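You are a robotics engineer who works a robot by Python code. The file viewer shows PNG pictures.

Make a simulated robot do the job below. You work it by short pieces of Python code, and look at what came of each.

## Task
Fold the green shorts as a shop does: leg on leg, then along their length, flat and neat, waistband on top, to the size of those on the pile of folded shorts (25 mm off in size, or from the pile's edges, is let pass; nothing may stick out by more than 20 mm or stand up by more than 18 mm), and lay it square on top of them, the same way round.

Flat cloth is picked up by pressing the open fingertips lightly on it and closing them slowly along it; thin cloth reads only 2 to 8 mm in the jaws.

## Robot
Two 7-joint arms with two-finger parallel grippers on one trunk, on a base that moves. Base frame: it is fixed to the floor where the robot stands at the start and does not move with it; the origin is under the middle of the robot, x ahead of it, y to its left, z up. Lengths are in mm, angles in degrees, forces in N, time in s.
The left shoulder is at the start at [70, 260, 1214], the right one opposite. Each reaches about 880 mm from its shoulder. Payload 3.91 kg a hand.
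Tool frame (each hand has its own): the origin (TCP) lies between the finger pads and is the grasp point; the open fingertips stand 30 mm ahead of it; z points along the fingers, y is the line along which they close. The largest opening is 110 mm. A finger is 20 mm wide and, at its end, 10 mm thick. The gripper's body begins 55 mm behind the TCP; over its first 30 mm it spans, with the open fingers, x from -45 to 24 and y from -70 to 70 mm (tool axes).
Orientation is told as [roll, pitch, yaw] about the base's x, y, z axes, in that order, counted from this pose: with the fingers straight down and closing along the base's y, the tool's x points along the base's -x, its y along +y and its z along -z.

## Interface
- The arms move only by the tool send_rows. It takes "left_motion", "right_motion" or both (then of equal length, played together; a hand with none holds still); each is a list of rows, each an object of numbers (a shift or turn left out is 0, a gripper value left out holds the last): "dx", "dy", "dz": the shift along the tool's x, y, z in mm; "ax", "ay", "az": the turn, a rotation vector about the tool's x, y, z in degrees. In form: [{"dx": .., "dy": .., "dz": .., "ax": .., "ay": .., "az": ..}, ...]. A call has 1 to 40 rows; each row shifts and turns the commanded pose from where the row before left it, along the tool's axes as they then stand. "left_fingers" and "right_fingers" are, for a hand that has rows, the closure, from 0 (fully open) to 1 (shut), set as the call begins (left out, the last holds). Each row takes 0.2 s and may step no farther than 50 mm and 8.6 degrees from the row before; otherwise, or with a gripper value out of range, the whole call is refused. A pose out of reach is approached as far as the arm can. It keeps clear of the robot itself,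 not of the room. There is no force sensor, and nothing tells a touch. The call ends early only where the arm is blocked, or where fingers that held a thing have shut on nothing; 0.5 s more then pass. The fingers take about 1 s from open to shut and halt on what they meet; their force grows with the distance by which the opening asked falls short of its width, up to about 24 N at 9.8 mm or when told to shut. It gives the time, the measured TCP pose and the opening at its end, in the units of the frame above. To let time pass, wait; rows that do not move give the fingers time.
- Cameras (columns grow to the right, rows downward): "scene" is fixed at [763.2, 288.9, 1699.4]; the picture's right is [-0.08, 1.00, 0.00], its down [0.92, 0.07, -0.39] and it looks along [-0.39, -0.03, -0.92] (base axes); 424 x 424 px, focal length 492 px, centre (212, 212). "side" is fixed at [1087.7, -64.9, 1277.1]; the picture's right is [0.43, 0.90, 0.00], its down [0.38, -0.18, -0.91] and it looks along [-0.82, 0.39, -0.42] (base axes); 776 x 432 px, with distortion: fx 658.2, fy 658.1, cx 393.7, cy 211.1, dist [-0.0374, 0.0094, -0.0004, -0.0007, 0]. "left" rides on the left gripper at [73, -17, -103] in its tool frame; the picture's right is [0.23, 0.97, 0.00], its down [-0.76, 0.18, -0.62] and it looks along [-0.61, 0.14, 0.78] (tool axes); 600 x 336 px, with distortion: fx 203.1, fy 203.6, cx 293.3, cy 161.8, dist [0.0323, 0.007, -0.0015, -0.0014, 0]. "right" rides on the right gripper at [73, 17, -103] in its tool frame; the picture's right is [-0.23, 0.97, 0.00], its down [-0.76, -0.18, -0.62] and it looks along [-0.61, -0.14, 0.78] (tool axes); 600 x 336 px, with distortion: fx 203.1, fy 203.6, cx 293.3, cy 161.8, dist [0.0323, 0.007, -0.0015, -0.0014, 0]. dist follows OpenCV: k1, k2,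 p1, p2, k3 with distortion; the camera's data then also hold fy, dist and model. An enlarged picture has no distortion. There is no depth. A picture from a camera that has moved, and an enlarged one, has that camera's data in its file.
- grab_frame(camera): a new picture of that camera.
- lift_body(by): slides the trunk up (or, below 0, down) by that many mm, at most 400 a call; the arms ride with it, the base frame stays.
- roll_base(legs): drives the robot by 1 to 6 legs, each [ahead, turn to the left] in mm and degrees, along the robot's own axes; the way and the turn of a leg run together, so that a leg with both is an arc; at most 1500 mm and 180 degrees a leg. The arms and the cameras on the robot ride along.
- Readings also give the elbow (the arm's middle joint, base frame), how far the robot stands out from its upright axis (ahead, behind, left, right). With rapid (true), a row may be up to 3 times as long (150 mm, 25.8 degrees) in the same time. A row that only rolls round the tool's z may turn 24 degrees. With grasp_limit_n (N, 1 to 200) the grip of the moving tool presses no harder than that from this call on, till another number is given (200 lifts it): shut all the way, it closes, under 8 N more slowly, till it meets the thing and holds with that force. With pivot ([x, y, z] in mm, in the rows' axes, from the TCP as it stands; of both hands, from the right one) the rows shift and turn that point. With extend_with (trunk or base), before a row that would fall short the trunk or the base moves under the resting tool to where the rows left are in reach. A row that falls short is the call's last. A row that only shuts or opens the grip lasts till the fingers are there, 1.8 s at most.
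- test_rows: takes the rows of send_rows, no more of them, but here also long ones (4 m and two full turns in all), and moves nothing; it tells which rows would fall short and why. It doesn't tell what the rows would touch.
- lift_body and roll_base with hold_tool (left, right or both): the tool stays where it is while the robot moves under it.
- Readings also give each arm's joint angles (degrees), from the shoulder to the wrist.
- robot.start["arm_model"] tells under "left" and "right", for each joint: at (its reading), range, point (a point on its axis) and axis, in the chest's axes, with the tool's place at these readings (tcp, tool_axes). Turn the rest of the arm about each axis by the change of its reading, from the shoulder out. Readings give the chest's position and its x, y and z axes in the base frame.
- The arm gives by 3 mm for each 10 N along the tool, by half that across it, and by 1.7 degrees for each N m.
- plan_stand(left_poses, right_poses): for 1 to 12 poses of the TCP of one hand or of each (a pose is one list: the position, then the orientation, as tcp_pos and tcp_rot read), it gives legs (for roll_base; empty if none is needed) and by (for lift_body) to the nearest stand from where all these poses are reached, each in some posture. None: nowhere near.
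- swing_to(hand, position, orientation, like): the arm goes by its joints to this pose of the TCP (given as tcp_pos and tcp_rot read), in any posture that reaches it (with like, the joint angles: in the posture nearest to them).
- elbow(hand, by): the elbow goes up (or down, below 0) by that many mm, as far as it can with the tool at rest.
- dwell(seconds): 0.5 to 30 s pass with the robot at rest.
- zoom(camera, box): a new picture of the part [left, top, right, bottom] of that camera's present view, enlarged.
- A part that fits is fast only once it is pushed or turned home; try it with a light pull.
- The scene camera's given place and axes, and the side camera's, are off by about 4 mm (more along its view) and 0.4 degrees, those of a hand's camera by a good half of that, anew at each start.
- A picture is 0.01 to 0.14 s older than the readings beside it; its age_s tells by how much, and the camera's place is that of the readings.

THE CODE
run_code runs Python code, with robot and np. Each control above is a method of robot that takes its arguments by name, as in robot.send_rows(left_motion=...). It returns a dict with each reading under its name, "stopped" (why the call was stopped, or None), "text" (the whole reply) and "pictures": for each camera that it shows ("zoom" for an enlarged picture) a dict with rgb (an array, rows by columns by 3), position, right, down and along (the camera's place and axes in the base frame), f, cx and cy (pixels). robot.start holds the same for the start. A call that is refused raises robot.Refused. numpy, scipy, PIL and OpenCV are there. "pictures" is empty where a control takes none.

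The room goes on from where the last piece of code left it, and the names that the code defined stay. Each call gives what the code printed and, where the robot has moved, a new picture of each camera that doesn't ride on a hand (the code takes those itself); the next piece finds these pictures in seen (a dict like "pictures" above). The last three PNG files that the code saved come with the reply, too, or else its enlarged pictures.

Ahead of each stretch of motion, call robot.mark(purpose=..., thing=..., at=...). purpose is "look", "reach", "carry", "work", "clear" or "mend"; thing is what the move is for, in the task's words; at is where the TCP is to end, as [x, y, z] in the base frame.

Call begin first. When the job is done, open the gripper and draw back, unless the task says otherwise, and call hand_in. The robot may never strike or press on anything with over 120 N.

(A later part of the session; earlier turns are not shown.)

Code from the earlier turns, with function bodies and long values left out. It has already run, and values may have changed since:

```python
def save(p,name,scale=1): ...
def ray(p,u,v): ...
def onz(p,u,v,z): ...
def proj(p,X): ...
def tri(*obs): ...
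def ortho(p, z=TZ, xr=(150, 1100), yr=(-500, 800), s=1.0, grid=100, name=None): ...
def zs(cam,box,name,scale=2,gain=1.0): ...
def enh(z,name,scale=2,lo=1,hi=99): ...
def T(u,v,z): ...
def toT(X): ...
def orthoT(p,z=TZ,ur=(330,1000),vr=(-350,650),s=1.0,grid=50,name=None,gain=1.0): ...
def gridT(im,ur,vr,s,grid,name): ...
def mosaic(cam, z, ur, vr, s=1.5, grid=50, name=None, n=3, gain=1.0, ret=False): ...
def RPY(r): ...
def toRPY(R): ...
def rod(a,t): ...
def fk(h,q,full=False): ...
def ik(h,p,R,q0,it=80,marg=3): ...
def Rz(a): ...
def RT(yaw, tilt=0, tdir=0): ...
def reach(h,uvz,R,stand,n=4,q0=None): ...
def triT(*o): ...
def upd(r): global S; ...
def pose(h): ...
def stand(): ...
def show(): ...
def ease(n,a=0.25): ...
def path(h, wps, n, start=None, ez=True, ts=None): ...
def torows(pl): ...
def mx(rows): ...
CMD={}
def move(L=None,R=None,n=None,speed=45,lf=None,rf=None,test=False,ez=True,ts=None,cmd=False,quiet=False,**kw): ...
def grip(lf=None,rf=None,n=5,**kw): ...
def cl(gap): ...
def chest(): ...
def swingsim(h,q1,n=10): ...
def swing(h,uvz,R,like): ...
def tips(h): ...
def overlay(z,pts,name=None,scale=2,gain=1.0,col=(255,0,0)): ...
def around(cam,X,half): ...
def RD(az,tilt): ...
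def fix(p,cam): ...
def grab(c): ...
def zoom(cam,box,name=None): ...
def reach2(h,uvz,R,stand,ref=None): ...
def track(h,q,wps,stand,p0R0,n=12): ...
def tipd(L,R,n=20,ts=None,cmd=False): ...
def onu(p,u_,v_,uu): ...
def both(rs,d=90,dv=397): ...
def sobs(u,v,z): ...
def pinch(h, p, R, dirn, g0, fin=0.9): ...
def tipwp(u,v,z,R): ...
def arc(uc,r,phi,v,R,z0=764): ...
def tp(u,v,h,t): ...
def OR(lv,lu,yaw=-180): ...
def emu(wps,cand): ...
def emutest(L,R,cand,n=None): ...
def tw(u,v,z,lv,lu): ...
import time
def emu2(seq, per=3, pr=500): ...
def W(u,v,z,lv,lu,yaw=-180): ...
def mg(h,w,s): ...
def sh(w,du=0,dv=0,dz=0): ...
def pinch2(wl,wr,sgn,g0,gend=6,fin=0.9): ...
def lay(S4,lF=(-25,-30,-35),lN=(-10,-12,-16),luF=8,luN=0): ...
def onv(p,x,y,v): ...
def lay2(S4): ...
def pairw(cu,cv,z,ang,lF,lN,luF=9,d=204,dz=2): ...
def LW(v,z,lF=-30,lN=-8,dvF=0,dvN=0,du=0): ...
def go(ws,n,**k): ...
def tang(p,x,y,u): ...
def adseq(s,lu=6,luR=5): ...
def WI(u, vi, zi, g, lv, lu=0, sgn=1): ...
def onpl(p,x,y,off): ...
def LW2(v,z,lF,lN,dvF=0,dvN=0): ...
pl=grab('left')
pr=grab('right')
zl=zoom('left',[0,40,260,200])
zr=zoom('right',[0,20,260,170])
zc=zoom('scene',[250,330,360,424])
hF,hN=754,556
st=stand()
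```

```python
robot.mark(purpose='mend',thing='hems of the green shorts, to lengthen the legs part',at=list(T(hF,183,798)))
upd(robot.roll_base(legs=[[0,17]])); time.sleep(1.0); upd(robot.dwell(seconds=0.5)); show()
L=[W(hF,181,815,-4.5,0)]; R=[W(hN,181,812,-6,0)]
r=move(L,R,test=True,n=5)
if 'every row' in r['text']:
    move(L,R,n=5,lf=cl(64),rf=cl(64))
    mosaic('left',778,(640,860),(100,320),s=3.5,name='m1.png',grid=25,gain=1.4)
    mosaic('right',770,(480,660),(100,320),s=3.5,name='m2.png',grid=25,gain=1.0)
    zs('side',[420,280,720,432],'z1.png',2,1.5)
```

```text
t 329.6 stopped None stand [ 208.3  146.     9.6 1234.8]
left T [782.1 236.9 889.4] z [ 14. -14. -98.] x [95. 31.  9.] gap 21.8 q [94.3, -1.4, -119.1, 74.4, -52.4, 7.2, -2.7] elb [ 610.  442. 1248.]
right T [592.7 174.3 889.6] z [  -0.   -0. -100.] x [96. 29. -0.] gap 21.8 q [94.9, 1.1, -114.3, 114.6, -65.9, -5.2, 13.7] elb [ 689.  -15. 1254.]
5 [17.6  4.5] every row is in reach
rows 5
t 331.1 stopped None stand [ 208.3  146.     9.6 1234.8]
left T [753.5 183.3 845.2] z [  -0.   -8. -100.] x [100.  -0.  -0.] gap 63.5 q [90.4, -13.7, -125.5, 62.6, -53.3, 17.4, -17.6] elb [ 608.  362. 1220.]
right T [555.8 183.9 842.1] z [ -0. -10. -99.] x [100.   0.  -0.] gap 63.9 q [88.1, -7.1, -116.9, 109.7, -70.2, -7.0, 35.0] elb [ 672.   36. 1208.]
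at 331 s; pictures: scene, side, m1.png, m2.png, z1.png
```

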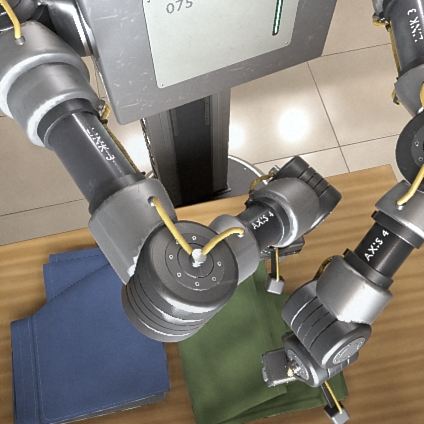

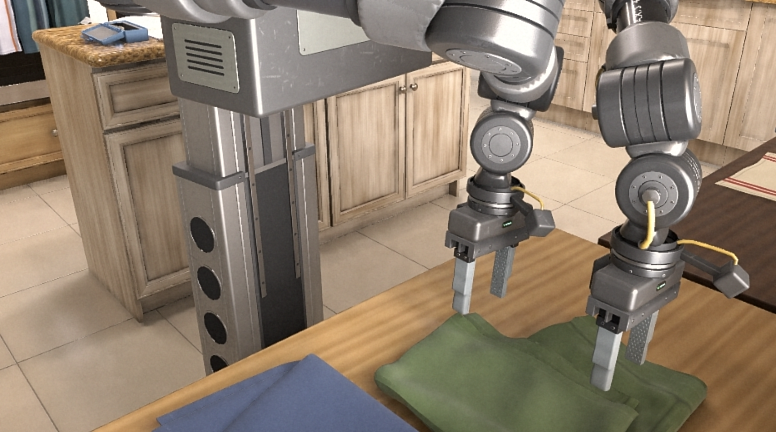

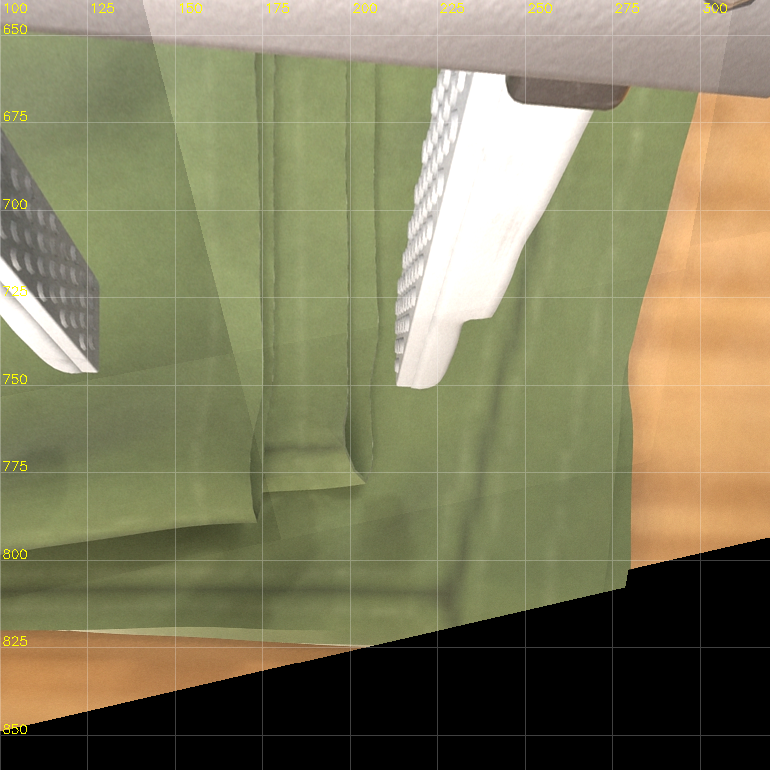

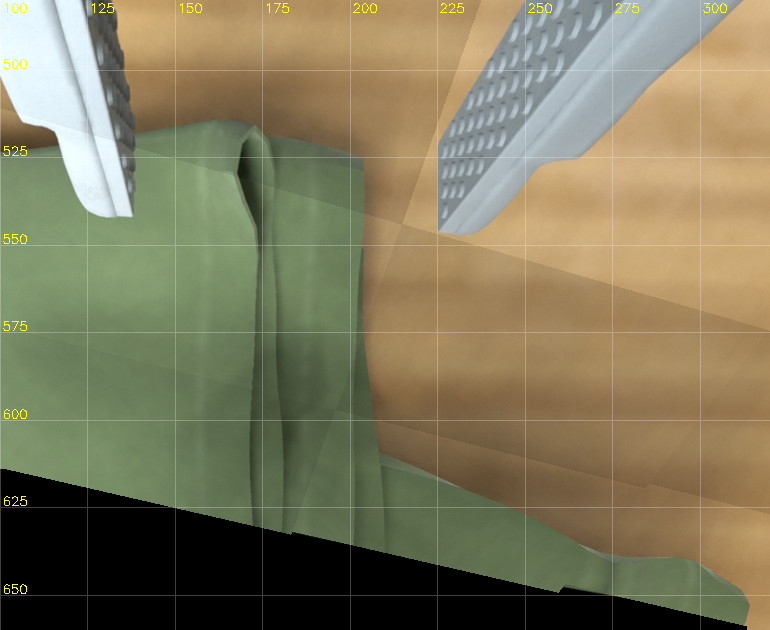

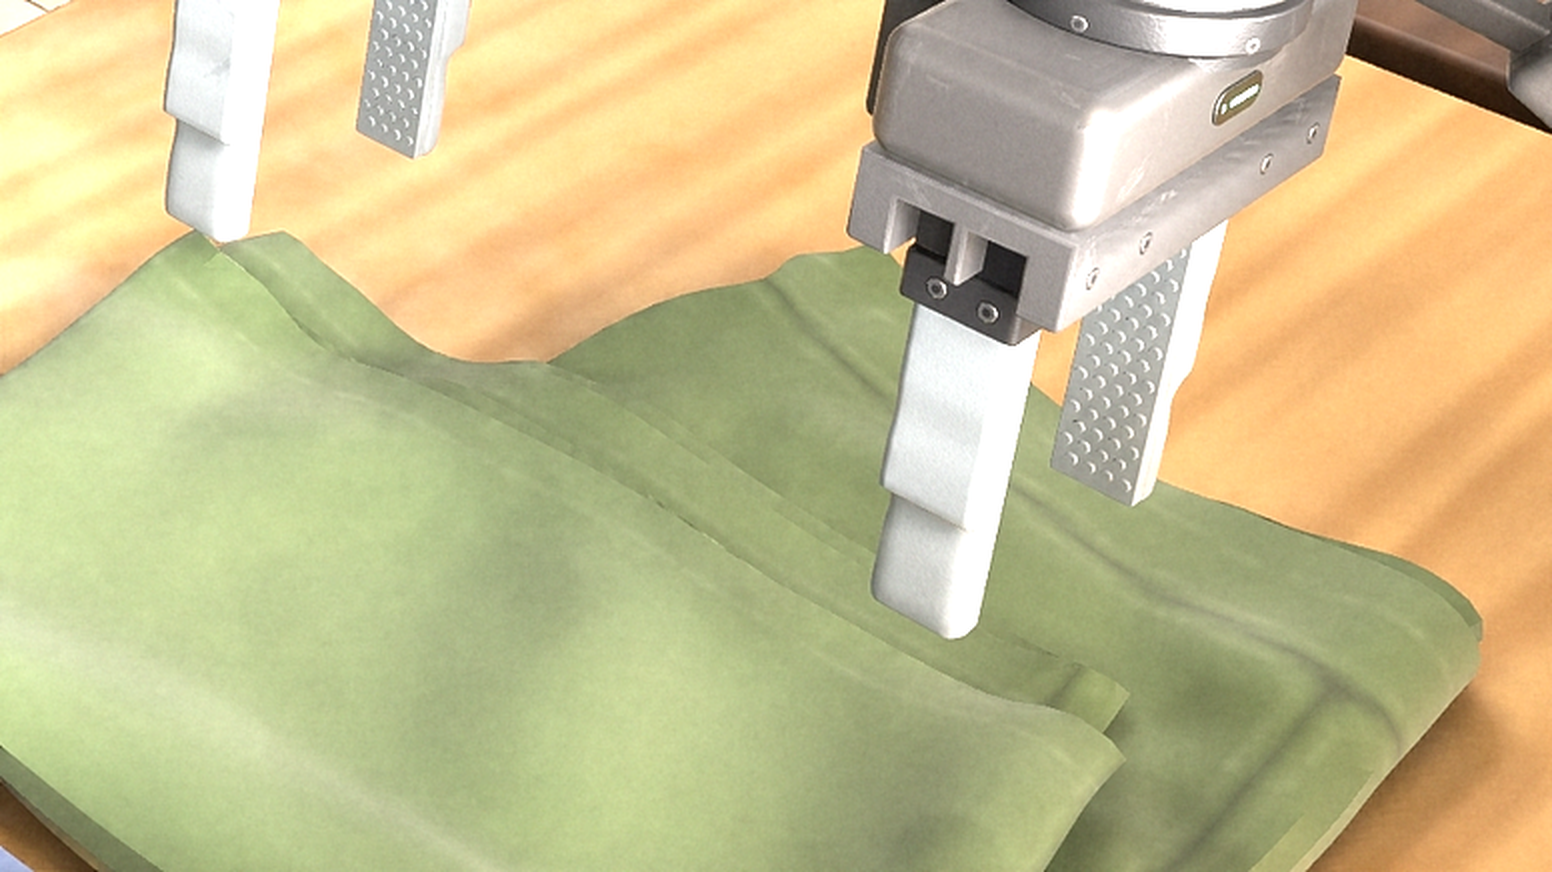

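```python
move([WI(hF,148,770.5,64,-4,0)],[WI(hN,148,764.5,64,-5,0)],n=5,cmd=True)
for h in ('left','right'): print(h,toT(pose(h)[0]-CMD[h][0]).round(1),[toT(t).round(1) for t in tips(h)])
move([WI(hF,148,770.8,36,-5,0)],[WI(hN,148,764.5,36,-7,0)],n=2,cmd=True,lf=cl(36),rf=cl(36))
for h in ('left','right'): print(h,toT(pose(h)[0]-CMD[h][0]).round(1),[toT(t).round(1) for t in tips(h)])
zs('side',[560,360,690,432],'z1.png',1,1.6); zs('left',[200,50,400,190],'z2.png',2,1.3); zs('right',[200,60,400,200],'z3.png',2,1.0)
```

```text
rows 5
t 332.7 stopped None stand [ 208.3  146.     9.6 1235. ]
left T [753.5 181.5 799. ] z [   0.   -7. -100.] x [100.  -0.   0.] gap 63.5 q [81.9, -14.9, -121.8, 52.8, -57.4, 12.5, -26.1] elb [ 601.  352. 1168.]
right T [555.8 182.3 793.6] z [   0.   -9. -100.] x [100.  -0.   0.] gap 63.7 q [82.2, -6.8, -120.9, 104.5, -67.0, -12.3, 30.6] elb [ 668.   33. 1169.]
OFF right [-0.2 -0.2  2. ]
left [-0.5 -0.5  0.8] [array([743.6, 211.1, 766.8]), array([763.6, 211.1, 766.8]), array([743.5, 147.7, 771.3]), array([763.5, 147.7, 771.4])]
right [-0.2 -0.2  2. ] [array([546. , 211.5, 761. ]), array([566. , 211.5, 761. ]), array([545.7, 148.1, 766.4]), array([565.7, 148. , 766.4])]
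rows 2
t 333.8 stopped None stand [ 208.3  146.     9.6 1234.8]
left T [753.5 168.9 799.3] z [  -0.   -9. -100.] x [100.  -0.  -0.] gap 35.8 q [81.5, -16.3, -121.5, 51.1, -57.1, 13.5, -26.2] elb [ 599.  344. 1166.]
right T [555.4 170.7 793.2] z [  0. -11. -99.] x [100.  -0.   0.] gap 36.0 q [82.3, -6.4, -121.4, 105.5, -68.0, -12.0, 31.4] elb [ 670.   31. 1169.]
left [-0.5  0.4  0.2] [array([743.5, 184.1, 767.8]), array([763.5, 184. , 767.8]), array([743.5, 148.4, 771.1]), array([763.5, 148.4, 771. ])]
right [-0.6  1.2  1.1] [array([545.5, 185.2, 761.3]), array([565.5, 185.2, 761.4]), array([545.3, 149.5, 765.4]), array([565.3, 149.4, 765.4])]
at 334 s; pictures: scene, side, z1.png, z2.png, z3.png
```

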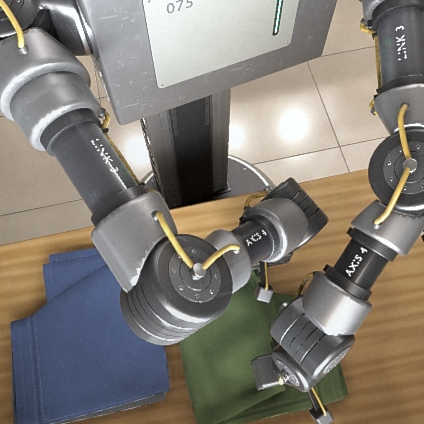

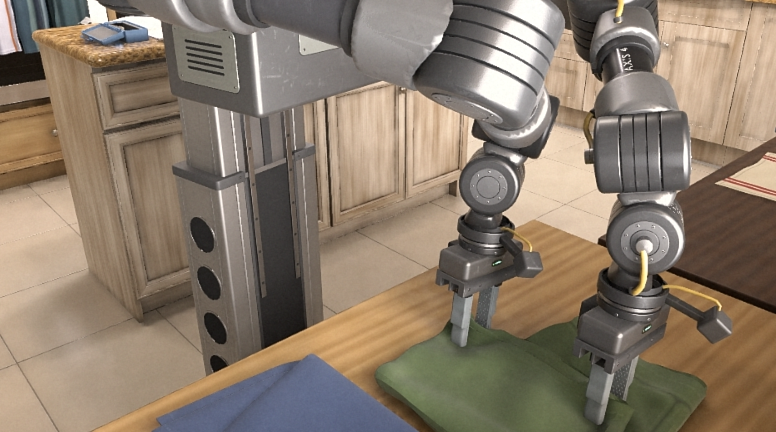

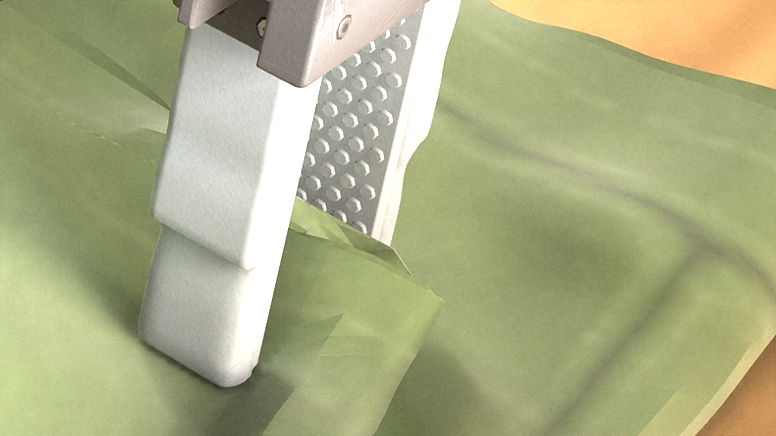

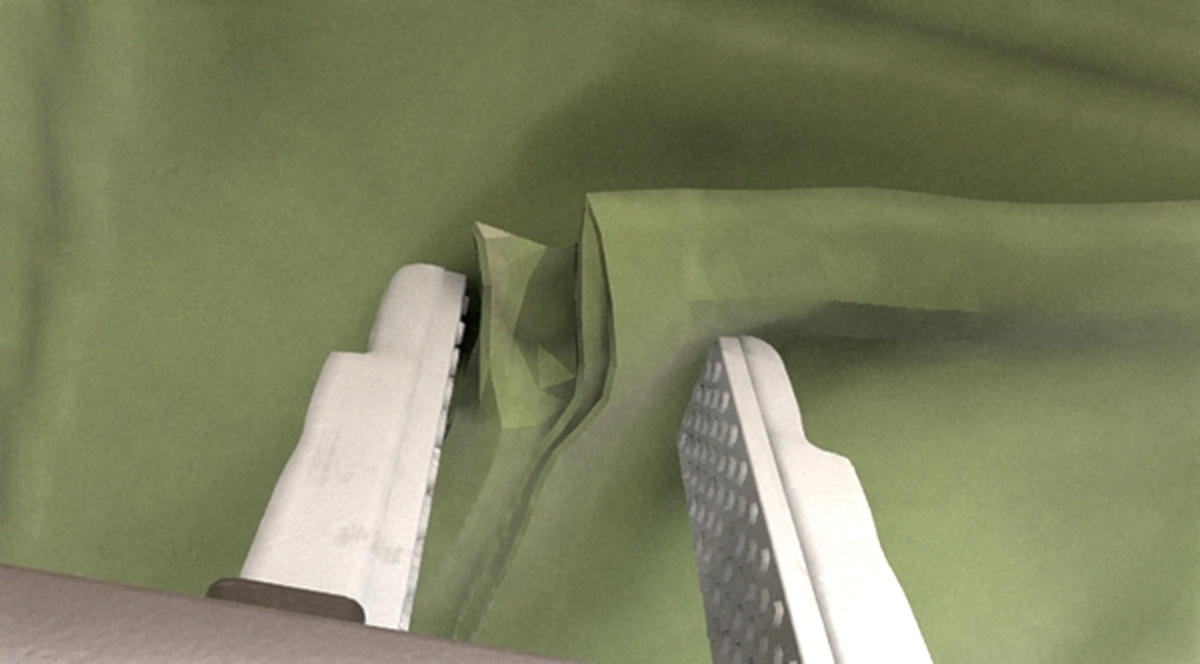

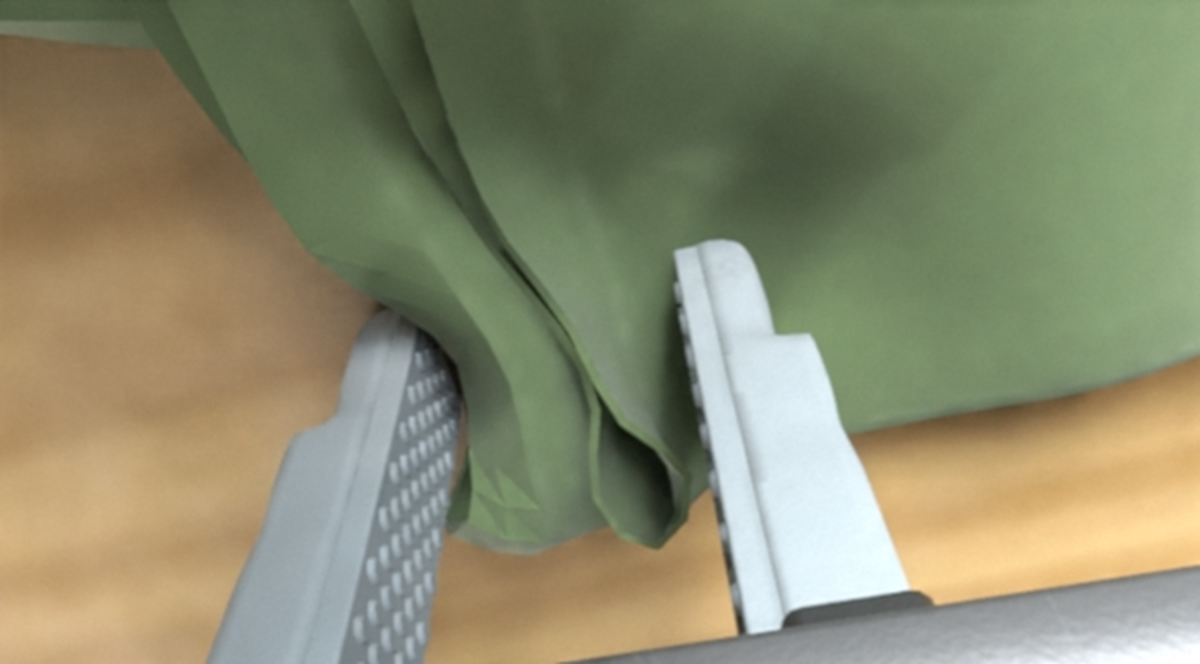

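```python
move([WI(hF,148,771.5,6,-6,0)],[WI(hN,148,765,7,-8,0)],n=2,cmd=True,lf=1,rf=1)
v0=[toT(tips(h).mean(0)) for h in ('left','right')]; print(v0)
L=[W(hF,158,795,-12,0),W(hF+3,192,795,-28,0)]; R=[W(hN,158,790,-8,0),W(hN+4,201,790,-11,0)]
r=move(L,R,test=True,n=7,cmd=True)
if 'every row' in r['text']:
    move(L,R,n=7,cmd=True)
    zs('side',[360,280,720,432],'z1.png',2,1.5); save(grab('left'),'l.png',2); mosaic('scene',775,(470,880),(-30,400),s=2.2,name='m1.png',grid=50)
```

```text
rows 2
t 334.8 stopped None stand [ 208.3  145.9    9.6 1234.9]
left T [753.2 154.1 801.6] z [  -1.  -10. -100.] x [100.  -0.  -1.] gap 5.8 q [81.1, -18.5, -121.7, 48.2, -57.3, 15.0, -26.5] elb [ 596.  329. 1165.]
right T [555.7 156.5 798. ] z [ -1. -14. -99.] x [100.  -0.  -1.] gap 5.8 q [83.0, -5.1, -121.5, 107.4, -68.8, -11.2, 31.8] elb [ 673.   22. 1173.]
OFF right [-0.3  0.8  3.8]
[array([753.1, 151.1, 771.7]), array([555.5, 152.4, 768.3])]
7 [14.9  3.7] every row is in reach
rows 7
t 336.6 stopped None stand [ 208.3  146.     9.6 1234.9]
left T [757.2 205.4 821.7] z [ -0. -46. -89.] x [100.  -0.  -0.] gap 5.6 q [79.7, 4.7, -110.9, 68.1, -43.0, 13.9, -32.2] elb [ 598.  478. 1156.]
right T [560.1 206.8 819.3] z [ -0. -19. -98.] x [100.  -0.  -0.] gap 5.8 q [85.7, -13.3, -119.3, 98.4, -71.7, -2.5, 31.4] elb [ 655.   73. 1192.]
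at 338 s; pictures: scene, side, z1.png, l.png, m1.png
```

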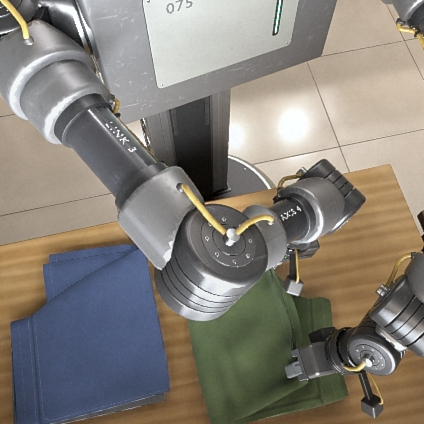

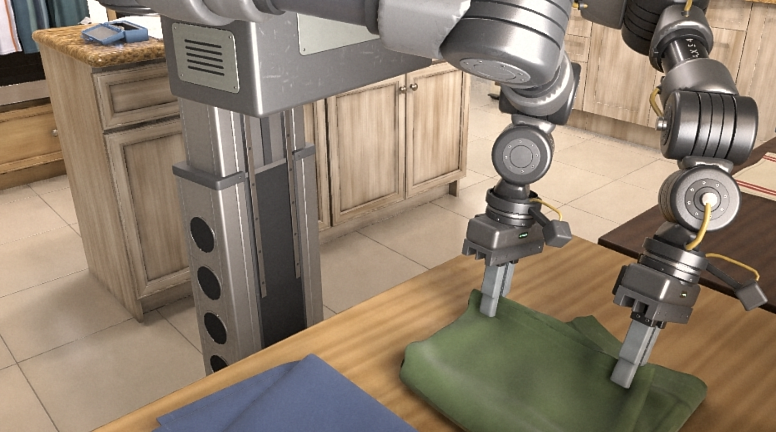

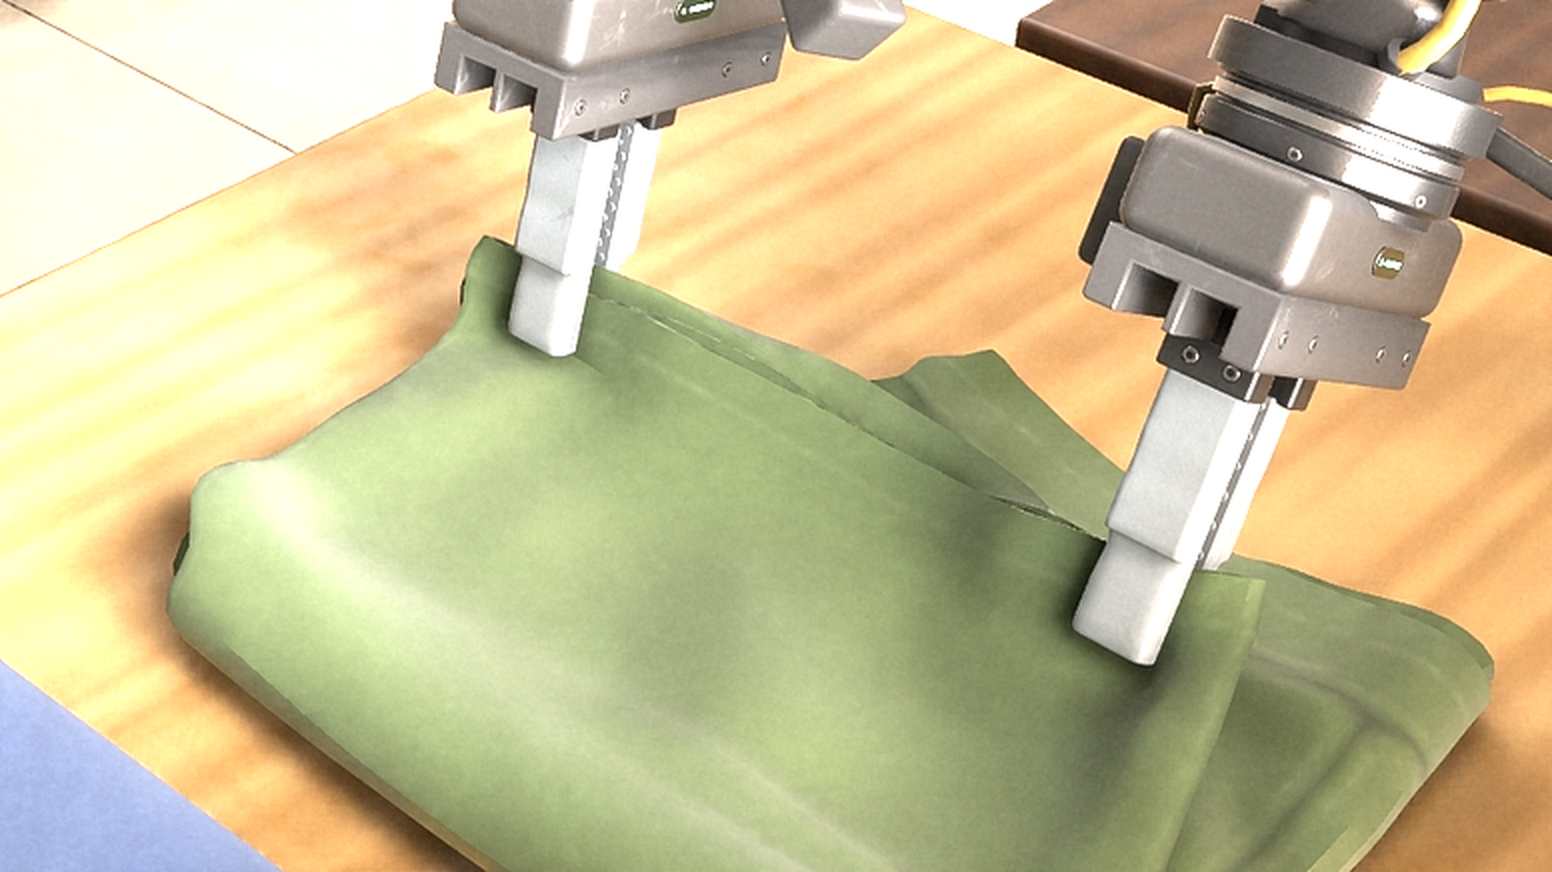

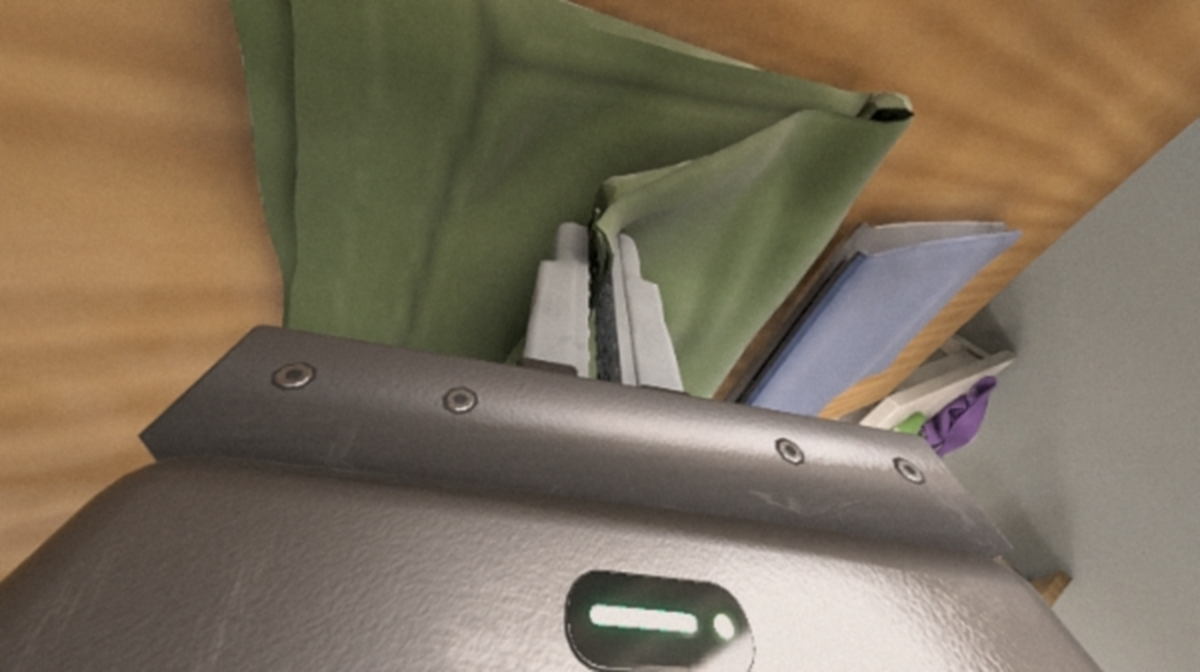

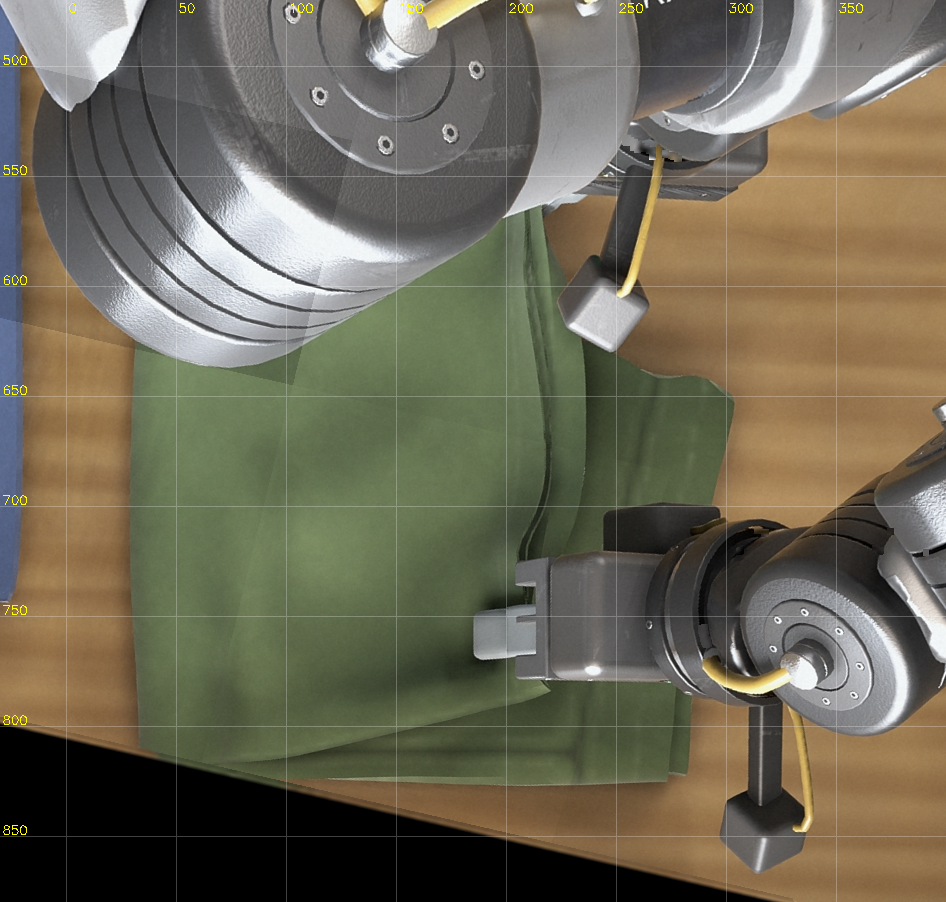

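```python
L=[W(hF+5,204,785,-36,0)]; R=[W(hN+6,219,775,-14,0)]
r=move(L,R,test=True,n=4,cmd=True)
if 'every row' in r['text']:
    move(L,R,n=4,cmd=True)
    mosaic('right',775,(480,680),(0,330),s=2.8,name='m2.png',grid=25); mosaic('scene',775,(470,880),(-30,400),s=2.2,name='m1.png',grid=50)
```

```text
4 [7.2 2.3] every row is in reach
rows 4
t 339.4 stopped None stand [ 208.3  146.     9.6 1234.9]
left T [759.3 221.7 808.9] z [  0. -59. -81.] x [100.   0.   0.] gap 5.6 q [75.8, 9.6, -109.3, 67.1, -36.9, 18.3, -37.3] elb [ 586.  509. 1132.]
right T [562.2 225.5 804. ] z [  0. -24. -97.] x [100.  -0.   0.] gap 5.8 q [83.7, -18.2, -121.3, 89.5, -72.9, 0.7, 28.2] elb [ 637.  101. 1180.]
at 339 s; pictures: scene, side, m2.png, m1.png
```

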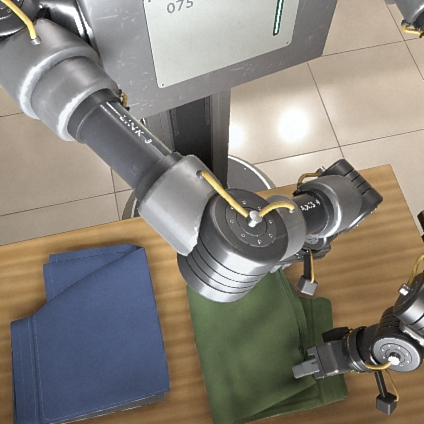

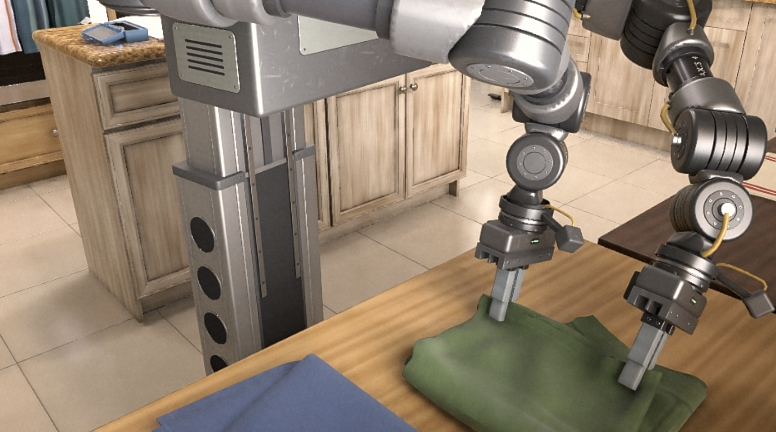

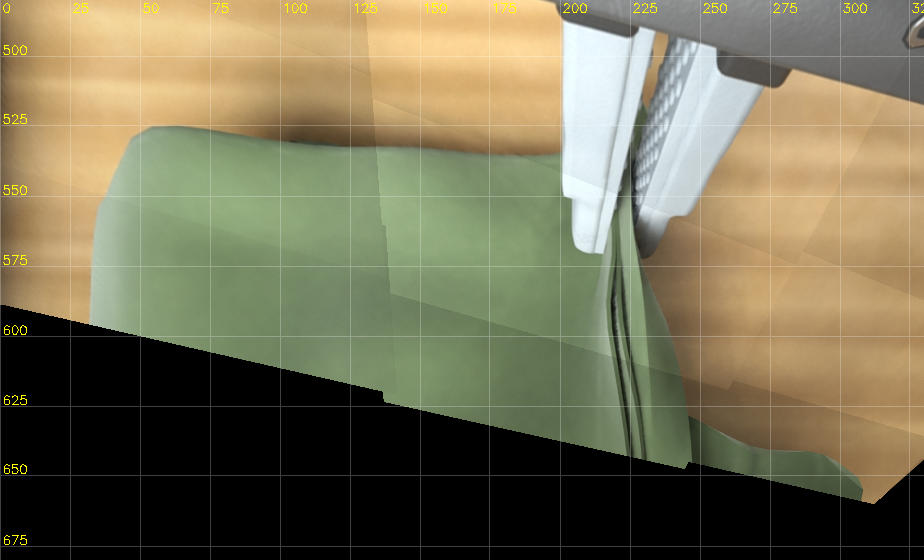

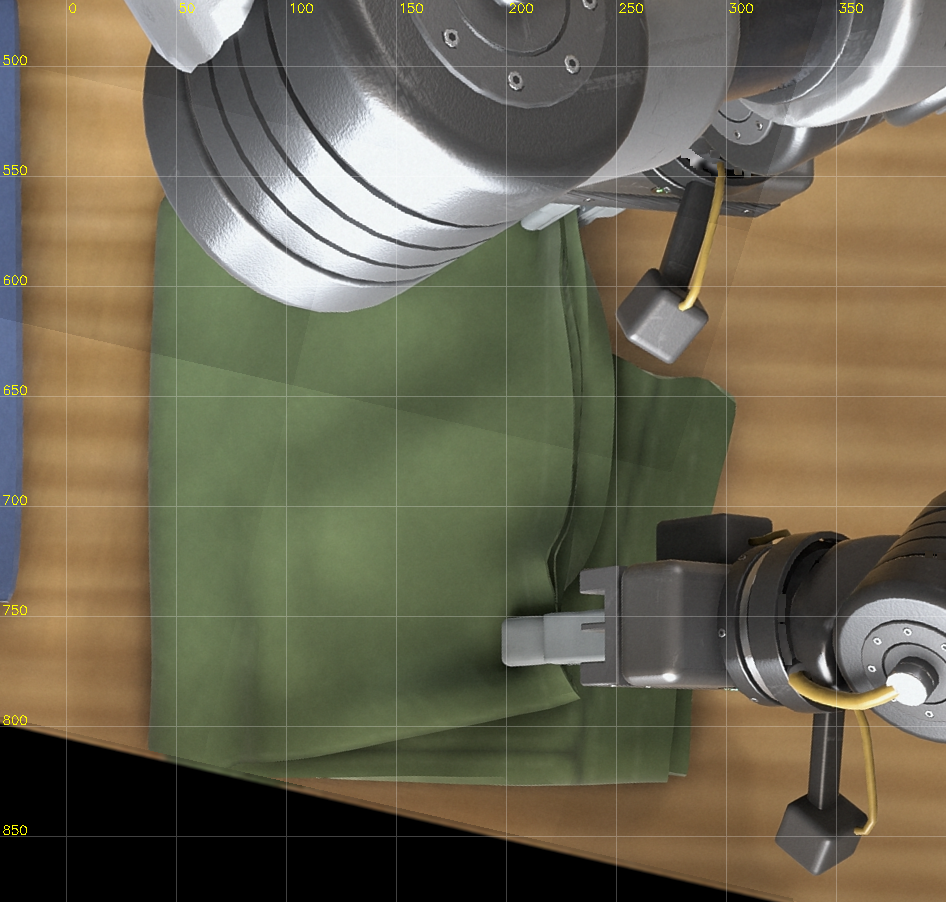

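```python
L2=[W(hF+5,228,785,-36,0),W(hF+5,262,790,-34,0),W(hF,262,850,-22,0)]; R2=[W(hN+6,240,771,-10,0),W(hN+6,282,771,-3,0),W(hN+6,275,845,0,0)]
r=move(L2,R2,test=True,n=9,cmd=True)
if 'every row' in r['text']:
    robot.mark(purpose='clear',thing='hems of the green shorts',at=list(T(*L2[-1][0])))
    grip(cl(20),cl(22),n=2)
    move(L2,R2,n=9,cmd=True)
    zs('side',[380,280,720,432],'z1.png',2,1.5); save(grab('right'),'r.png',2); mosaic('scene',775,(470,880),(-30,400),s=2.2,name='m1.png',grid=50)
```

```text
9 [23.7  3.1] every row is in reach
rows 9
t 342.7 stopped None stand [ 208.3  146.     9.6 1234.9]
left T [754.2 273.  877.9] z [ -0. -37. -93.] x [100.   0.  -0.] gap 19.6 q [87.6, 12.4, -110.0, 78.6, -50.5, 13.2, -30.0] elb [ 593.  529. 1208.]
right T [562.  274.9 875.3] z [  -0.    0. -100.] x [100.  -0.  -0.] gap 21.8 q [90.1, -13.5, -110.4, 98.7, -69.7, -2.8, 31.3] elb [ 656.   76. 1225.]
at 343 s; pictures: scene, side, z1.png, r.png, m1.png
```

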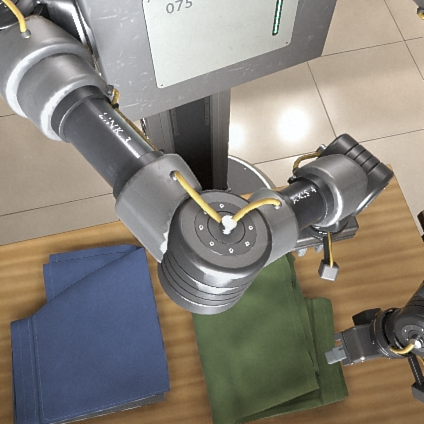

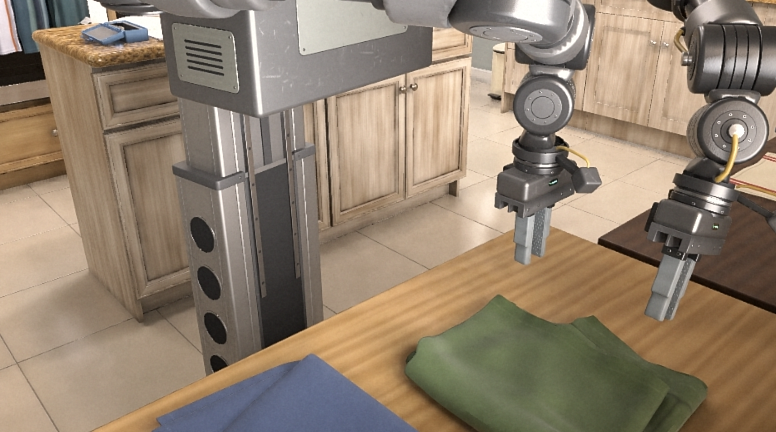

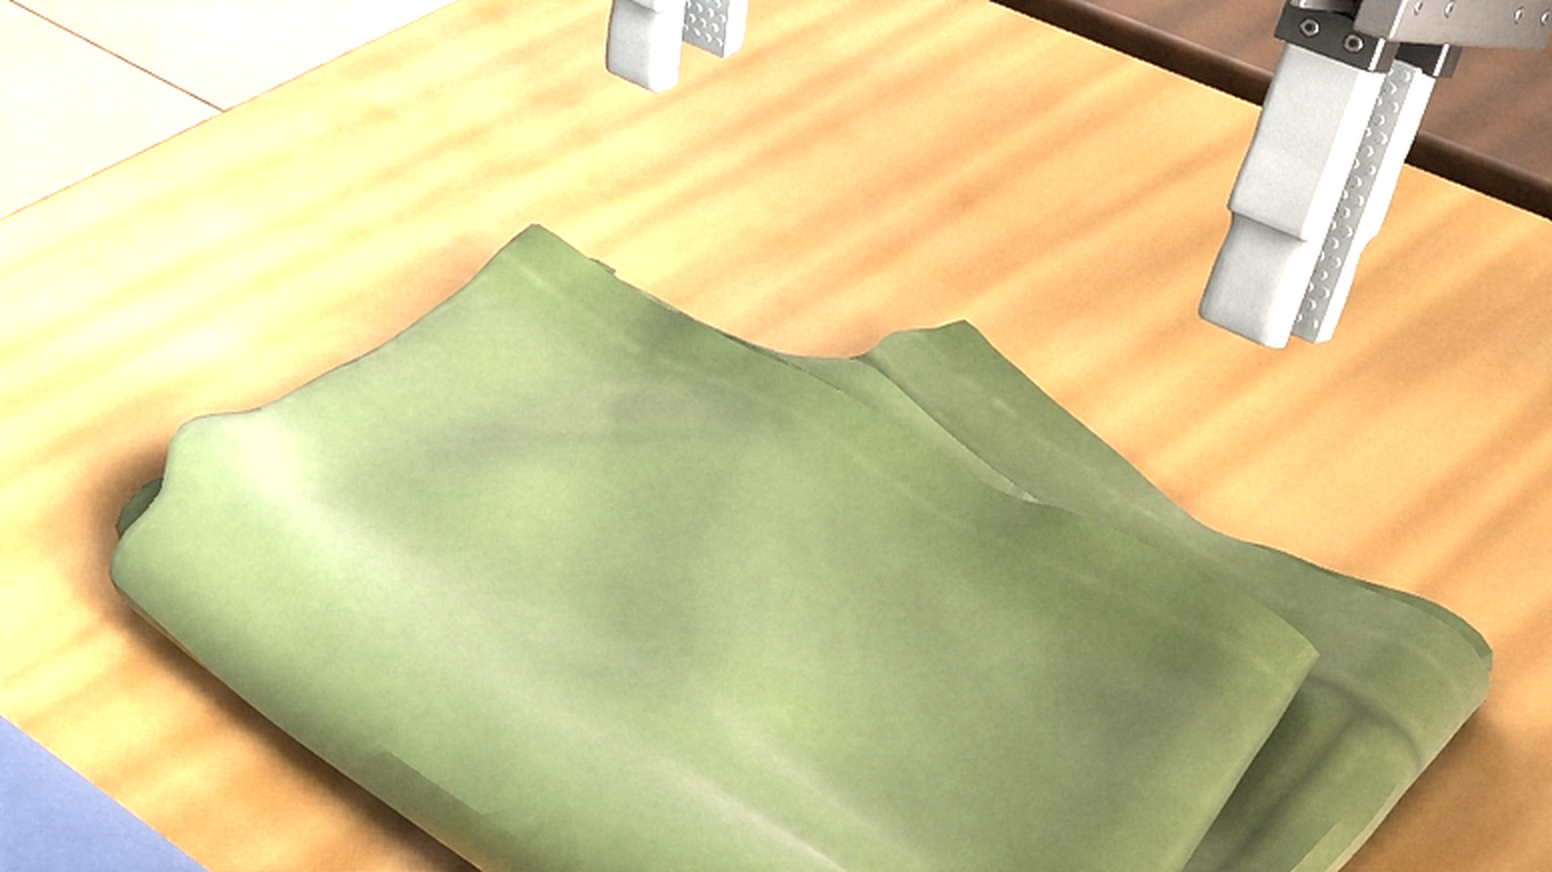

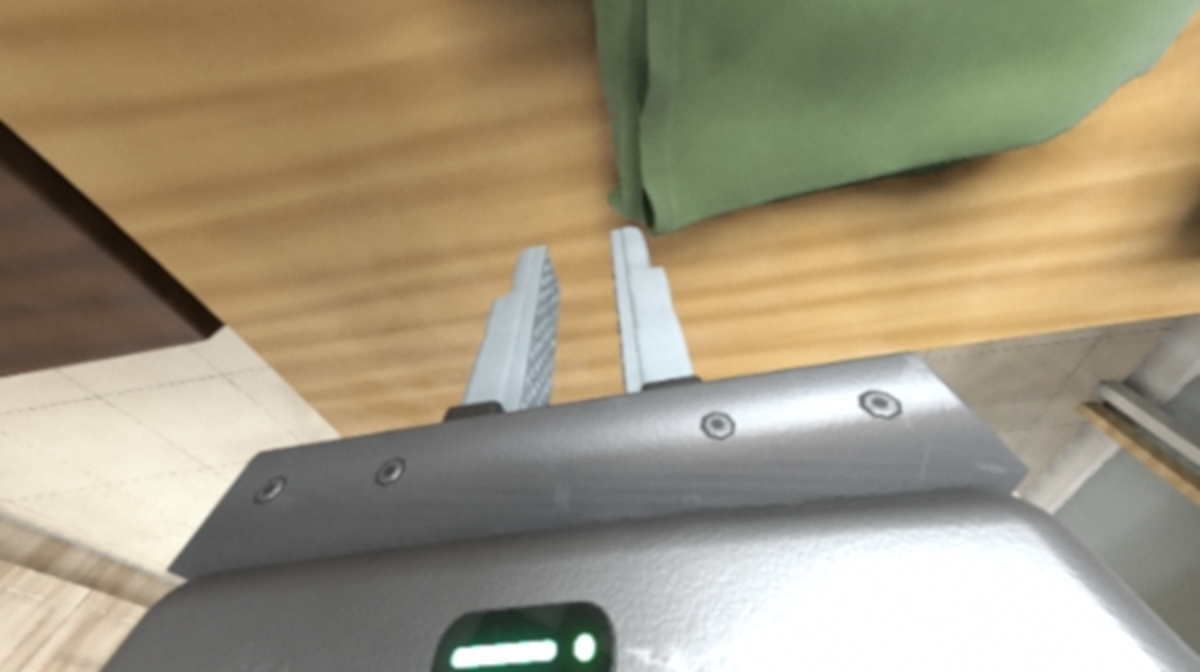

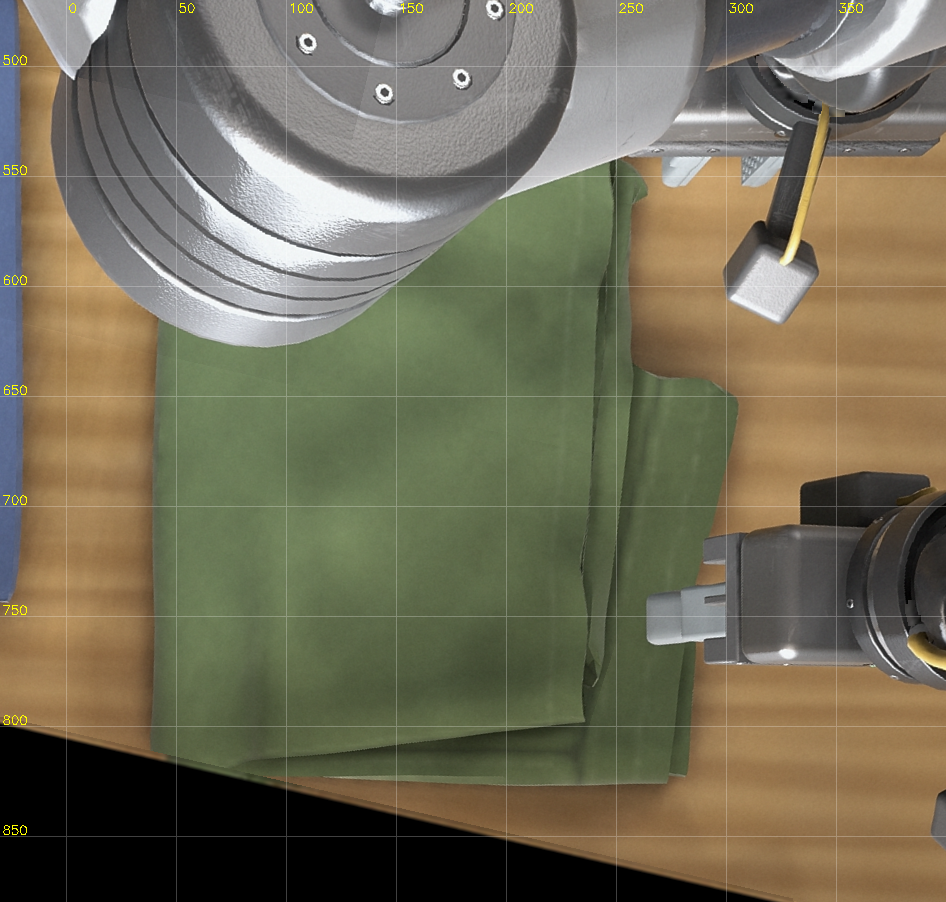

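```python
pr=grab('right'); ps=grab('side'); sc=grab('scene'); pl=grab('left')
print('hem near',triT((pr,662/2,232/2),(ps,498,295)))
print('bump',triT((pr,1065/2,128/2),(ps,420,340)))
for nm,x,y,z in [('hem',662,232,785),('inner hem',640,222,768),('mid',850,182,775),('waist seam',930,172,766),('bump',1065,130,795),('fold',1145,72,778)]: print(nm,toT(onz(pr,x/2,y/2,z)).round())
for nm,x,y,z in [('blue low hem',48.5,254,778),('blue hem',44,264,781),('blue fold near',146,247,787),('blue fold far',170,392,787)]: print(nm,toT(onz(sc,x,y,z)).round())
mosaic('right',772,(480,680),(0,330),s=2.8,name='m2.png',grid=25); mosaic('left',778,(640,880),(0,330),s=2.8,name='m1.png',grid=25,gain=1.3)
```

```text
hem near (array([537.9, 241.6, 786.9]), [2.3, 2.3])
bump (array([545.6,  80.8, 793.8]), [1.0, 1.0])
hem [534. 241. 785.]
inner hem [534. 250. 768.]
mid [534. 147. 775.]
waist seam [525. 105. 766.]
bump [544.  81. 795.]
fold [552.  47. 778.]
blue low hem [ 440. -209.  778.]
blue hem [ 459. -219.  781.]
blue fold near [472. -19. 787.]
blue fold far [746. -24. 787.]
at 343 s; pictures: m2.png, m1.png
```

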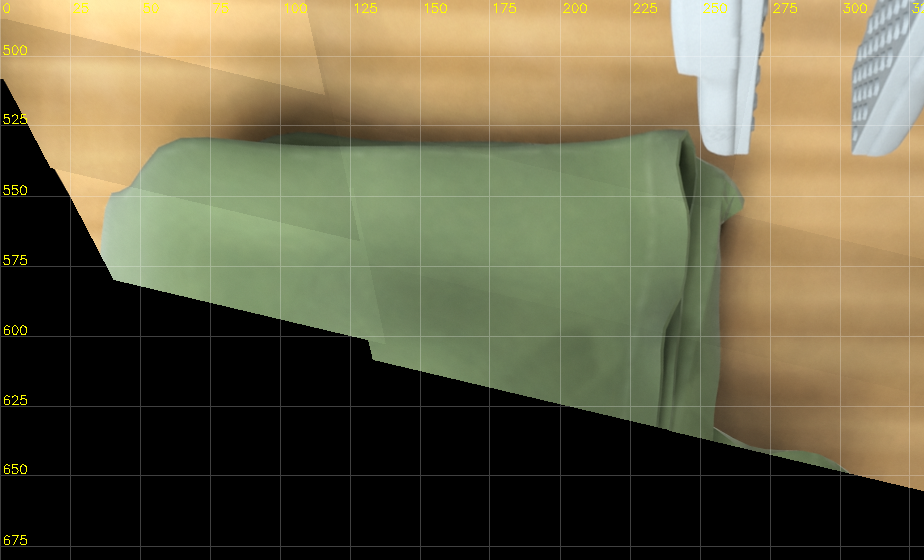

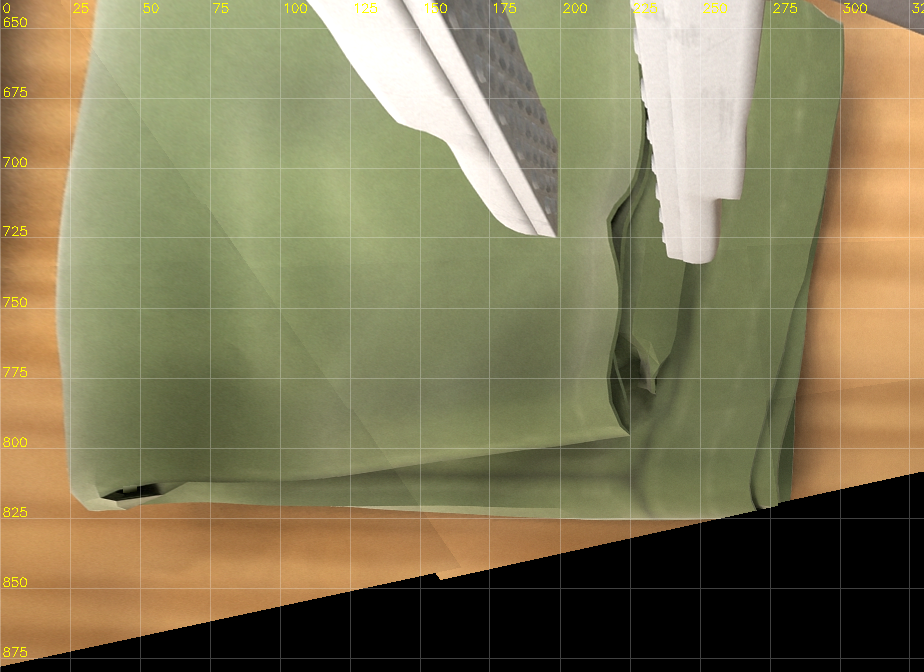

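```python
gF,gN=785,589
robot.mark(purpose='reach',thing='fold edge of the folded green shorts',at=list(T(gF,52,797)))
upd(robot.roll_base(legs=[[0,-20]])); time.sleep(1.0); upd(robot.dwell(seconds=0.5)); show()
L=[W(gF,57,822,10,9)]; R=[W(gN,62,822,10,0)]
r=move(L,R,test=True)
if 'every row' in r['text']:
    move(L,R,lf=cl(58),rf=cl(58))
    mosaic('left',775,(680,860),(-20,160),s=3.5,name='m1.png',grid=25,gain=1.3); mosaic('right',775,(500,680),(-20,160),s=3.5,name='m2.png',grid=25); zs('side',[380,280,720,432],'z1.png',2,1.5)
```

```text
t 344.8 stopped None stand [ 206.   145.3   -9.9 1234.9]
left T [764.4  81.3 877.3] z [-13. -35. -93.] x [ 94. -34.  -0.] gap 19.6 q [87.5, 12.4, -110.0, 78.6, -50.5, 13.2, -30.1] elb [ 700.  376. 1208.]
right T [584.4 147.8 874.9] z [  -0.   -0. -100.] x [ 94. -34.  -0.] gap 21.8 q [90.0, -13.5, -110.5, 98.6, -69.7, -2.8, 31.3] elb [ 605.  -71. 1224.]
6 [18.4  7.6] every row is in reach
rows 6
t 346.5 stopped None stand [ 206.   145.3   -9.9 1235. ]
left T [780.9  52.  851.3] z [ 15.  17. -97.] x [99. -3. 15.] gap 57.6 q [87.3, -14.9, -120.7, 53.6, -72.1, 4.8, -9.3] elb [ 652.  206. 1202.]
right T [588.4  56.1 851.3] z [  0.  17. -98.] x [100.   0.   0.] gap 57.8 q [87.5, 6.8, -114.3, 111.2, -57.5, -11.4, 0.3] elb [ 599. -205. 1206.]
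at 347 s; pictures: scene, side, m1.png, m2.png, z1.png
```

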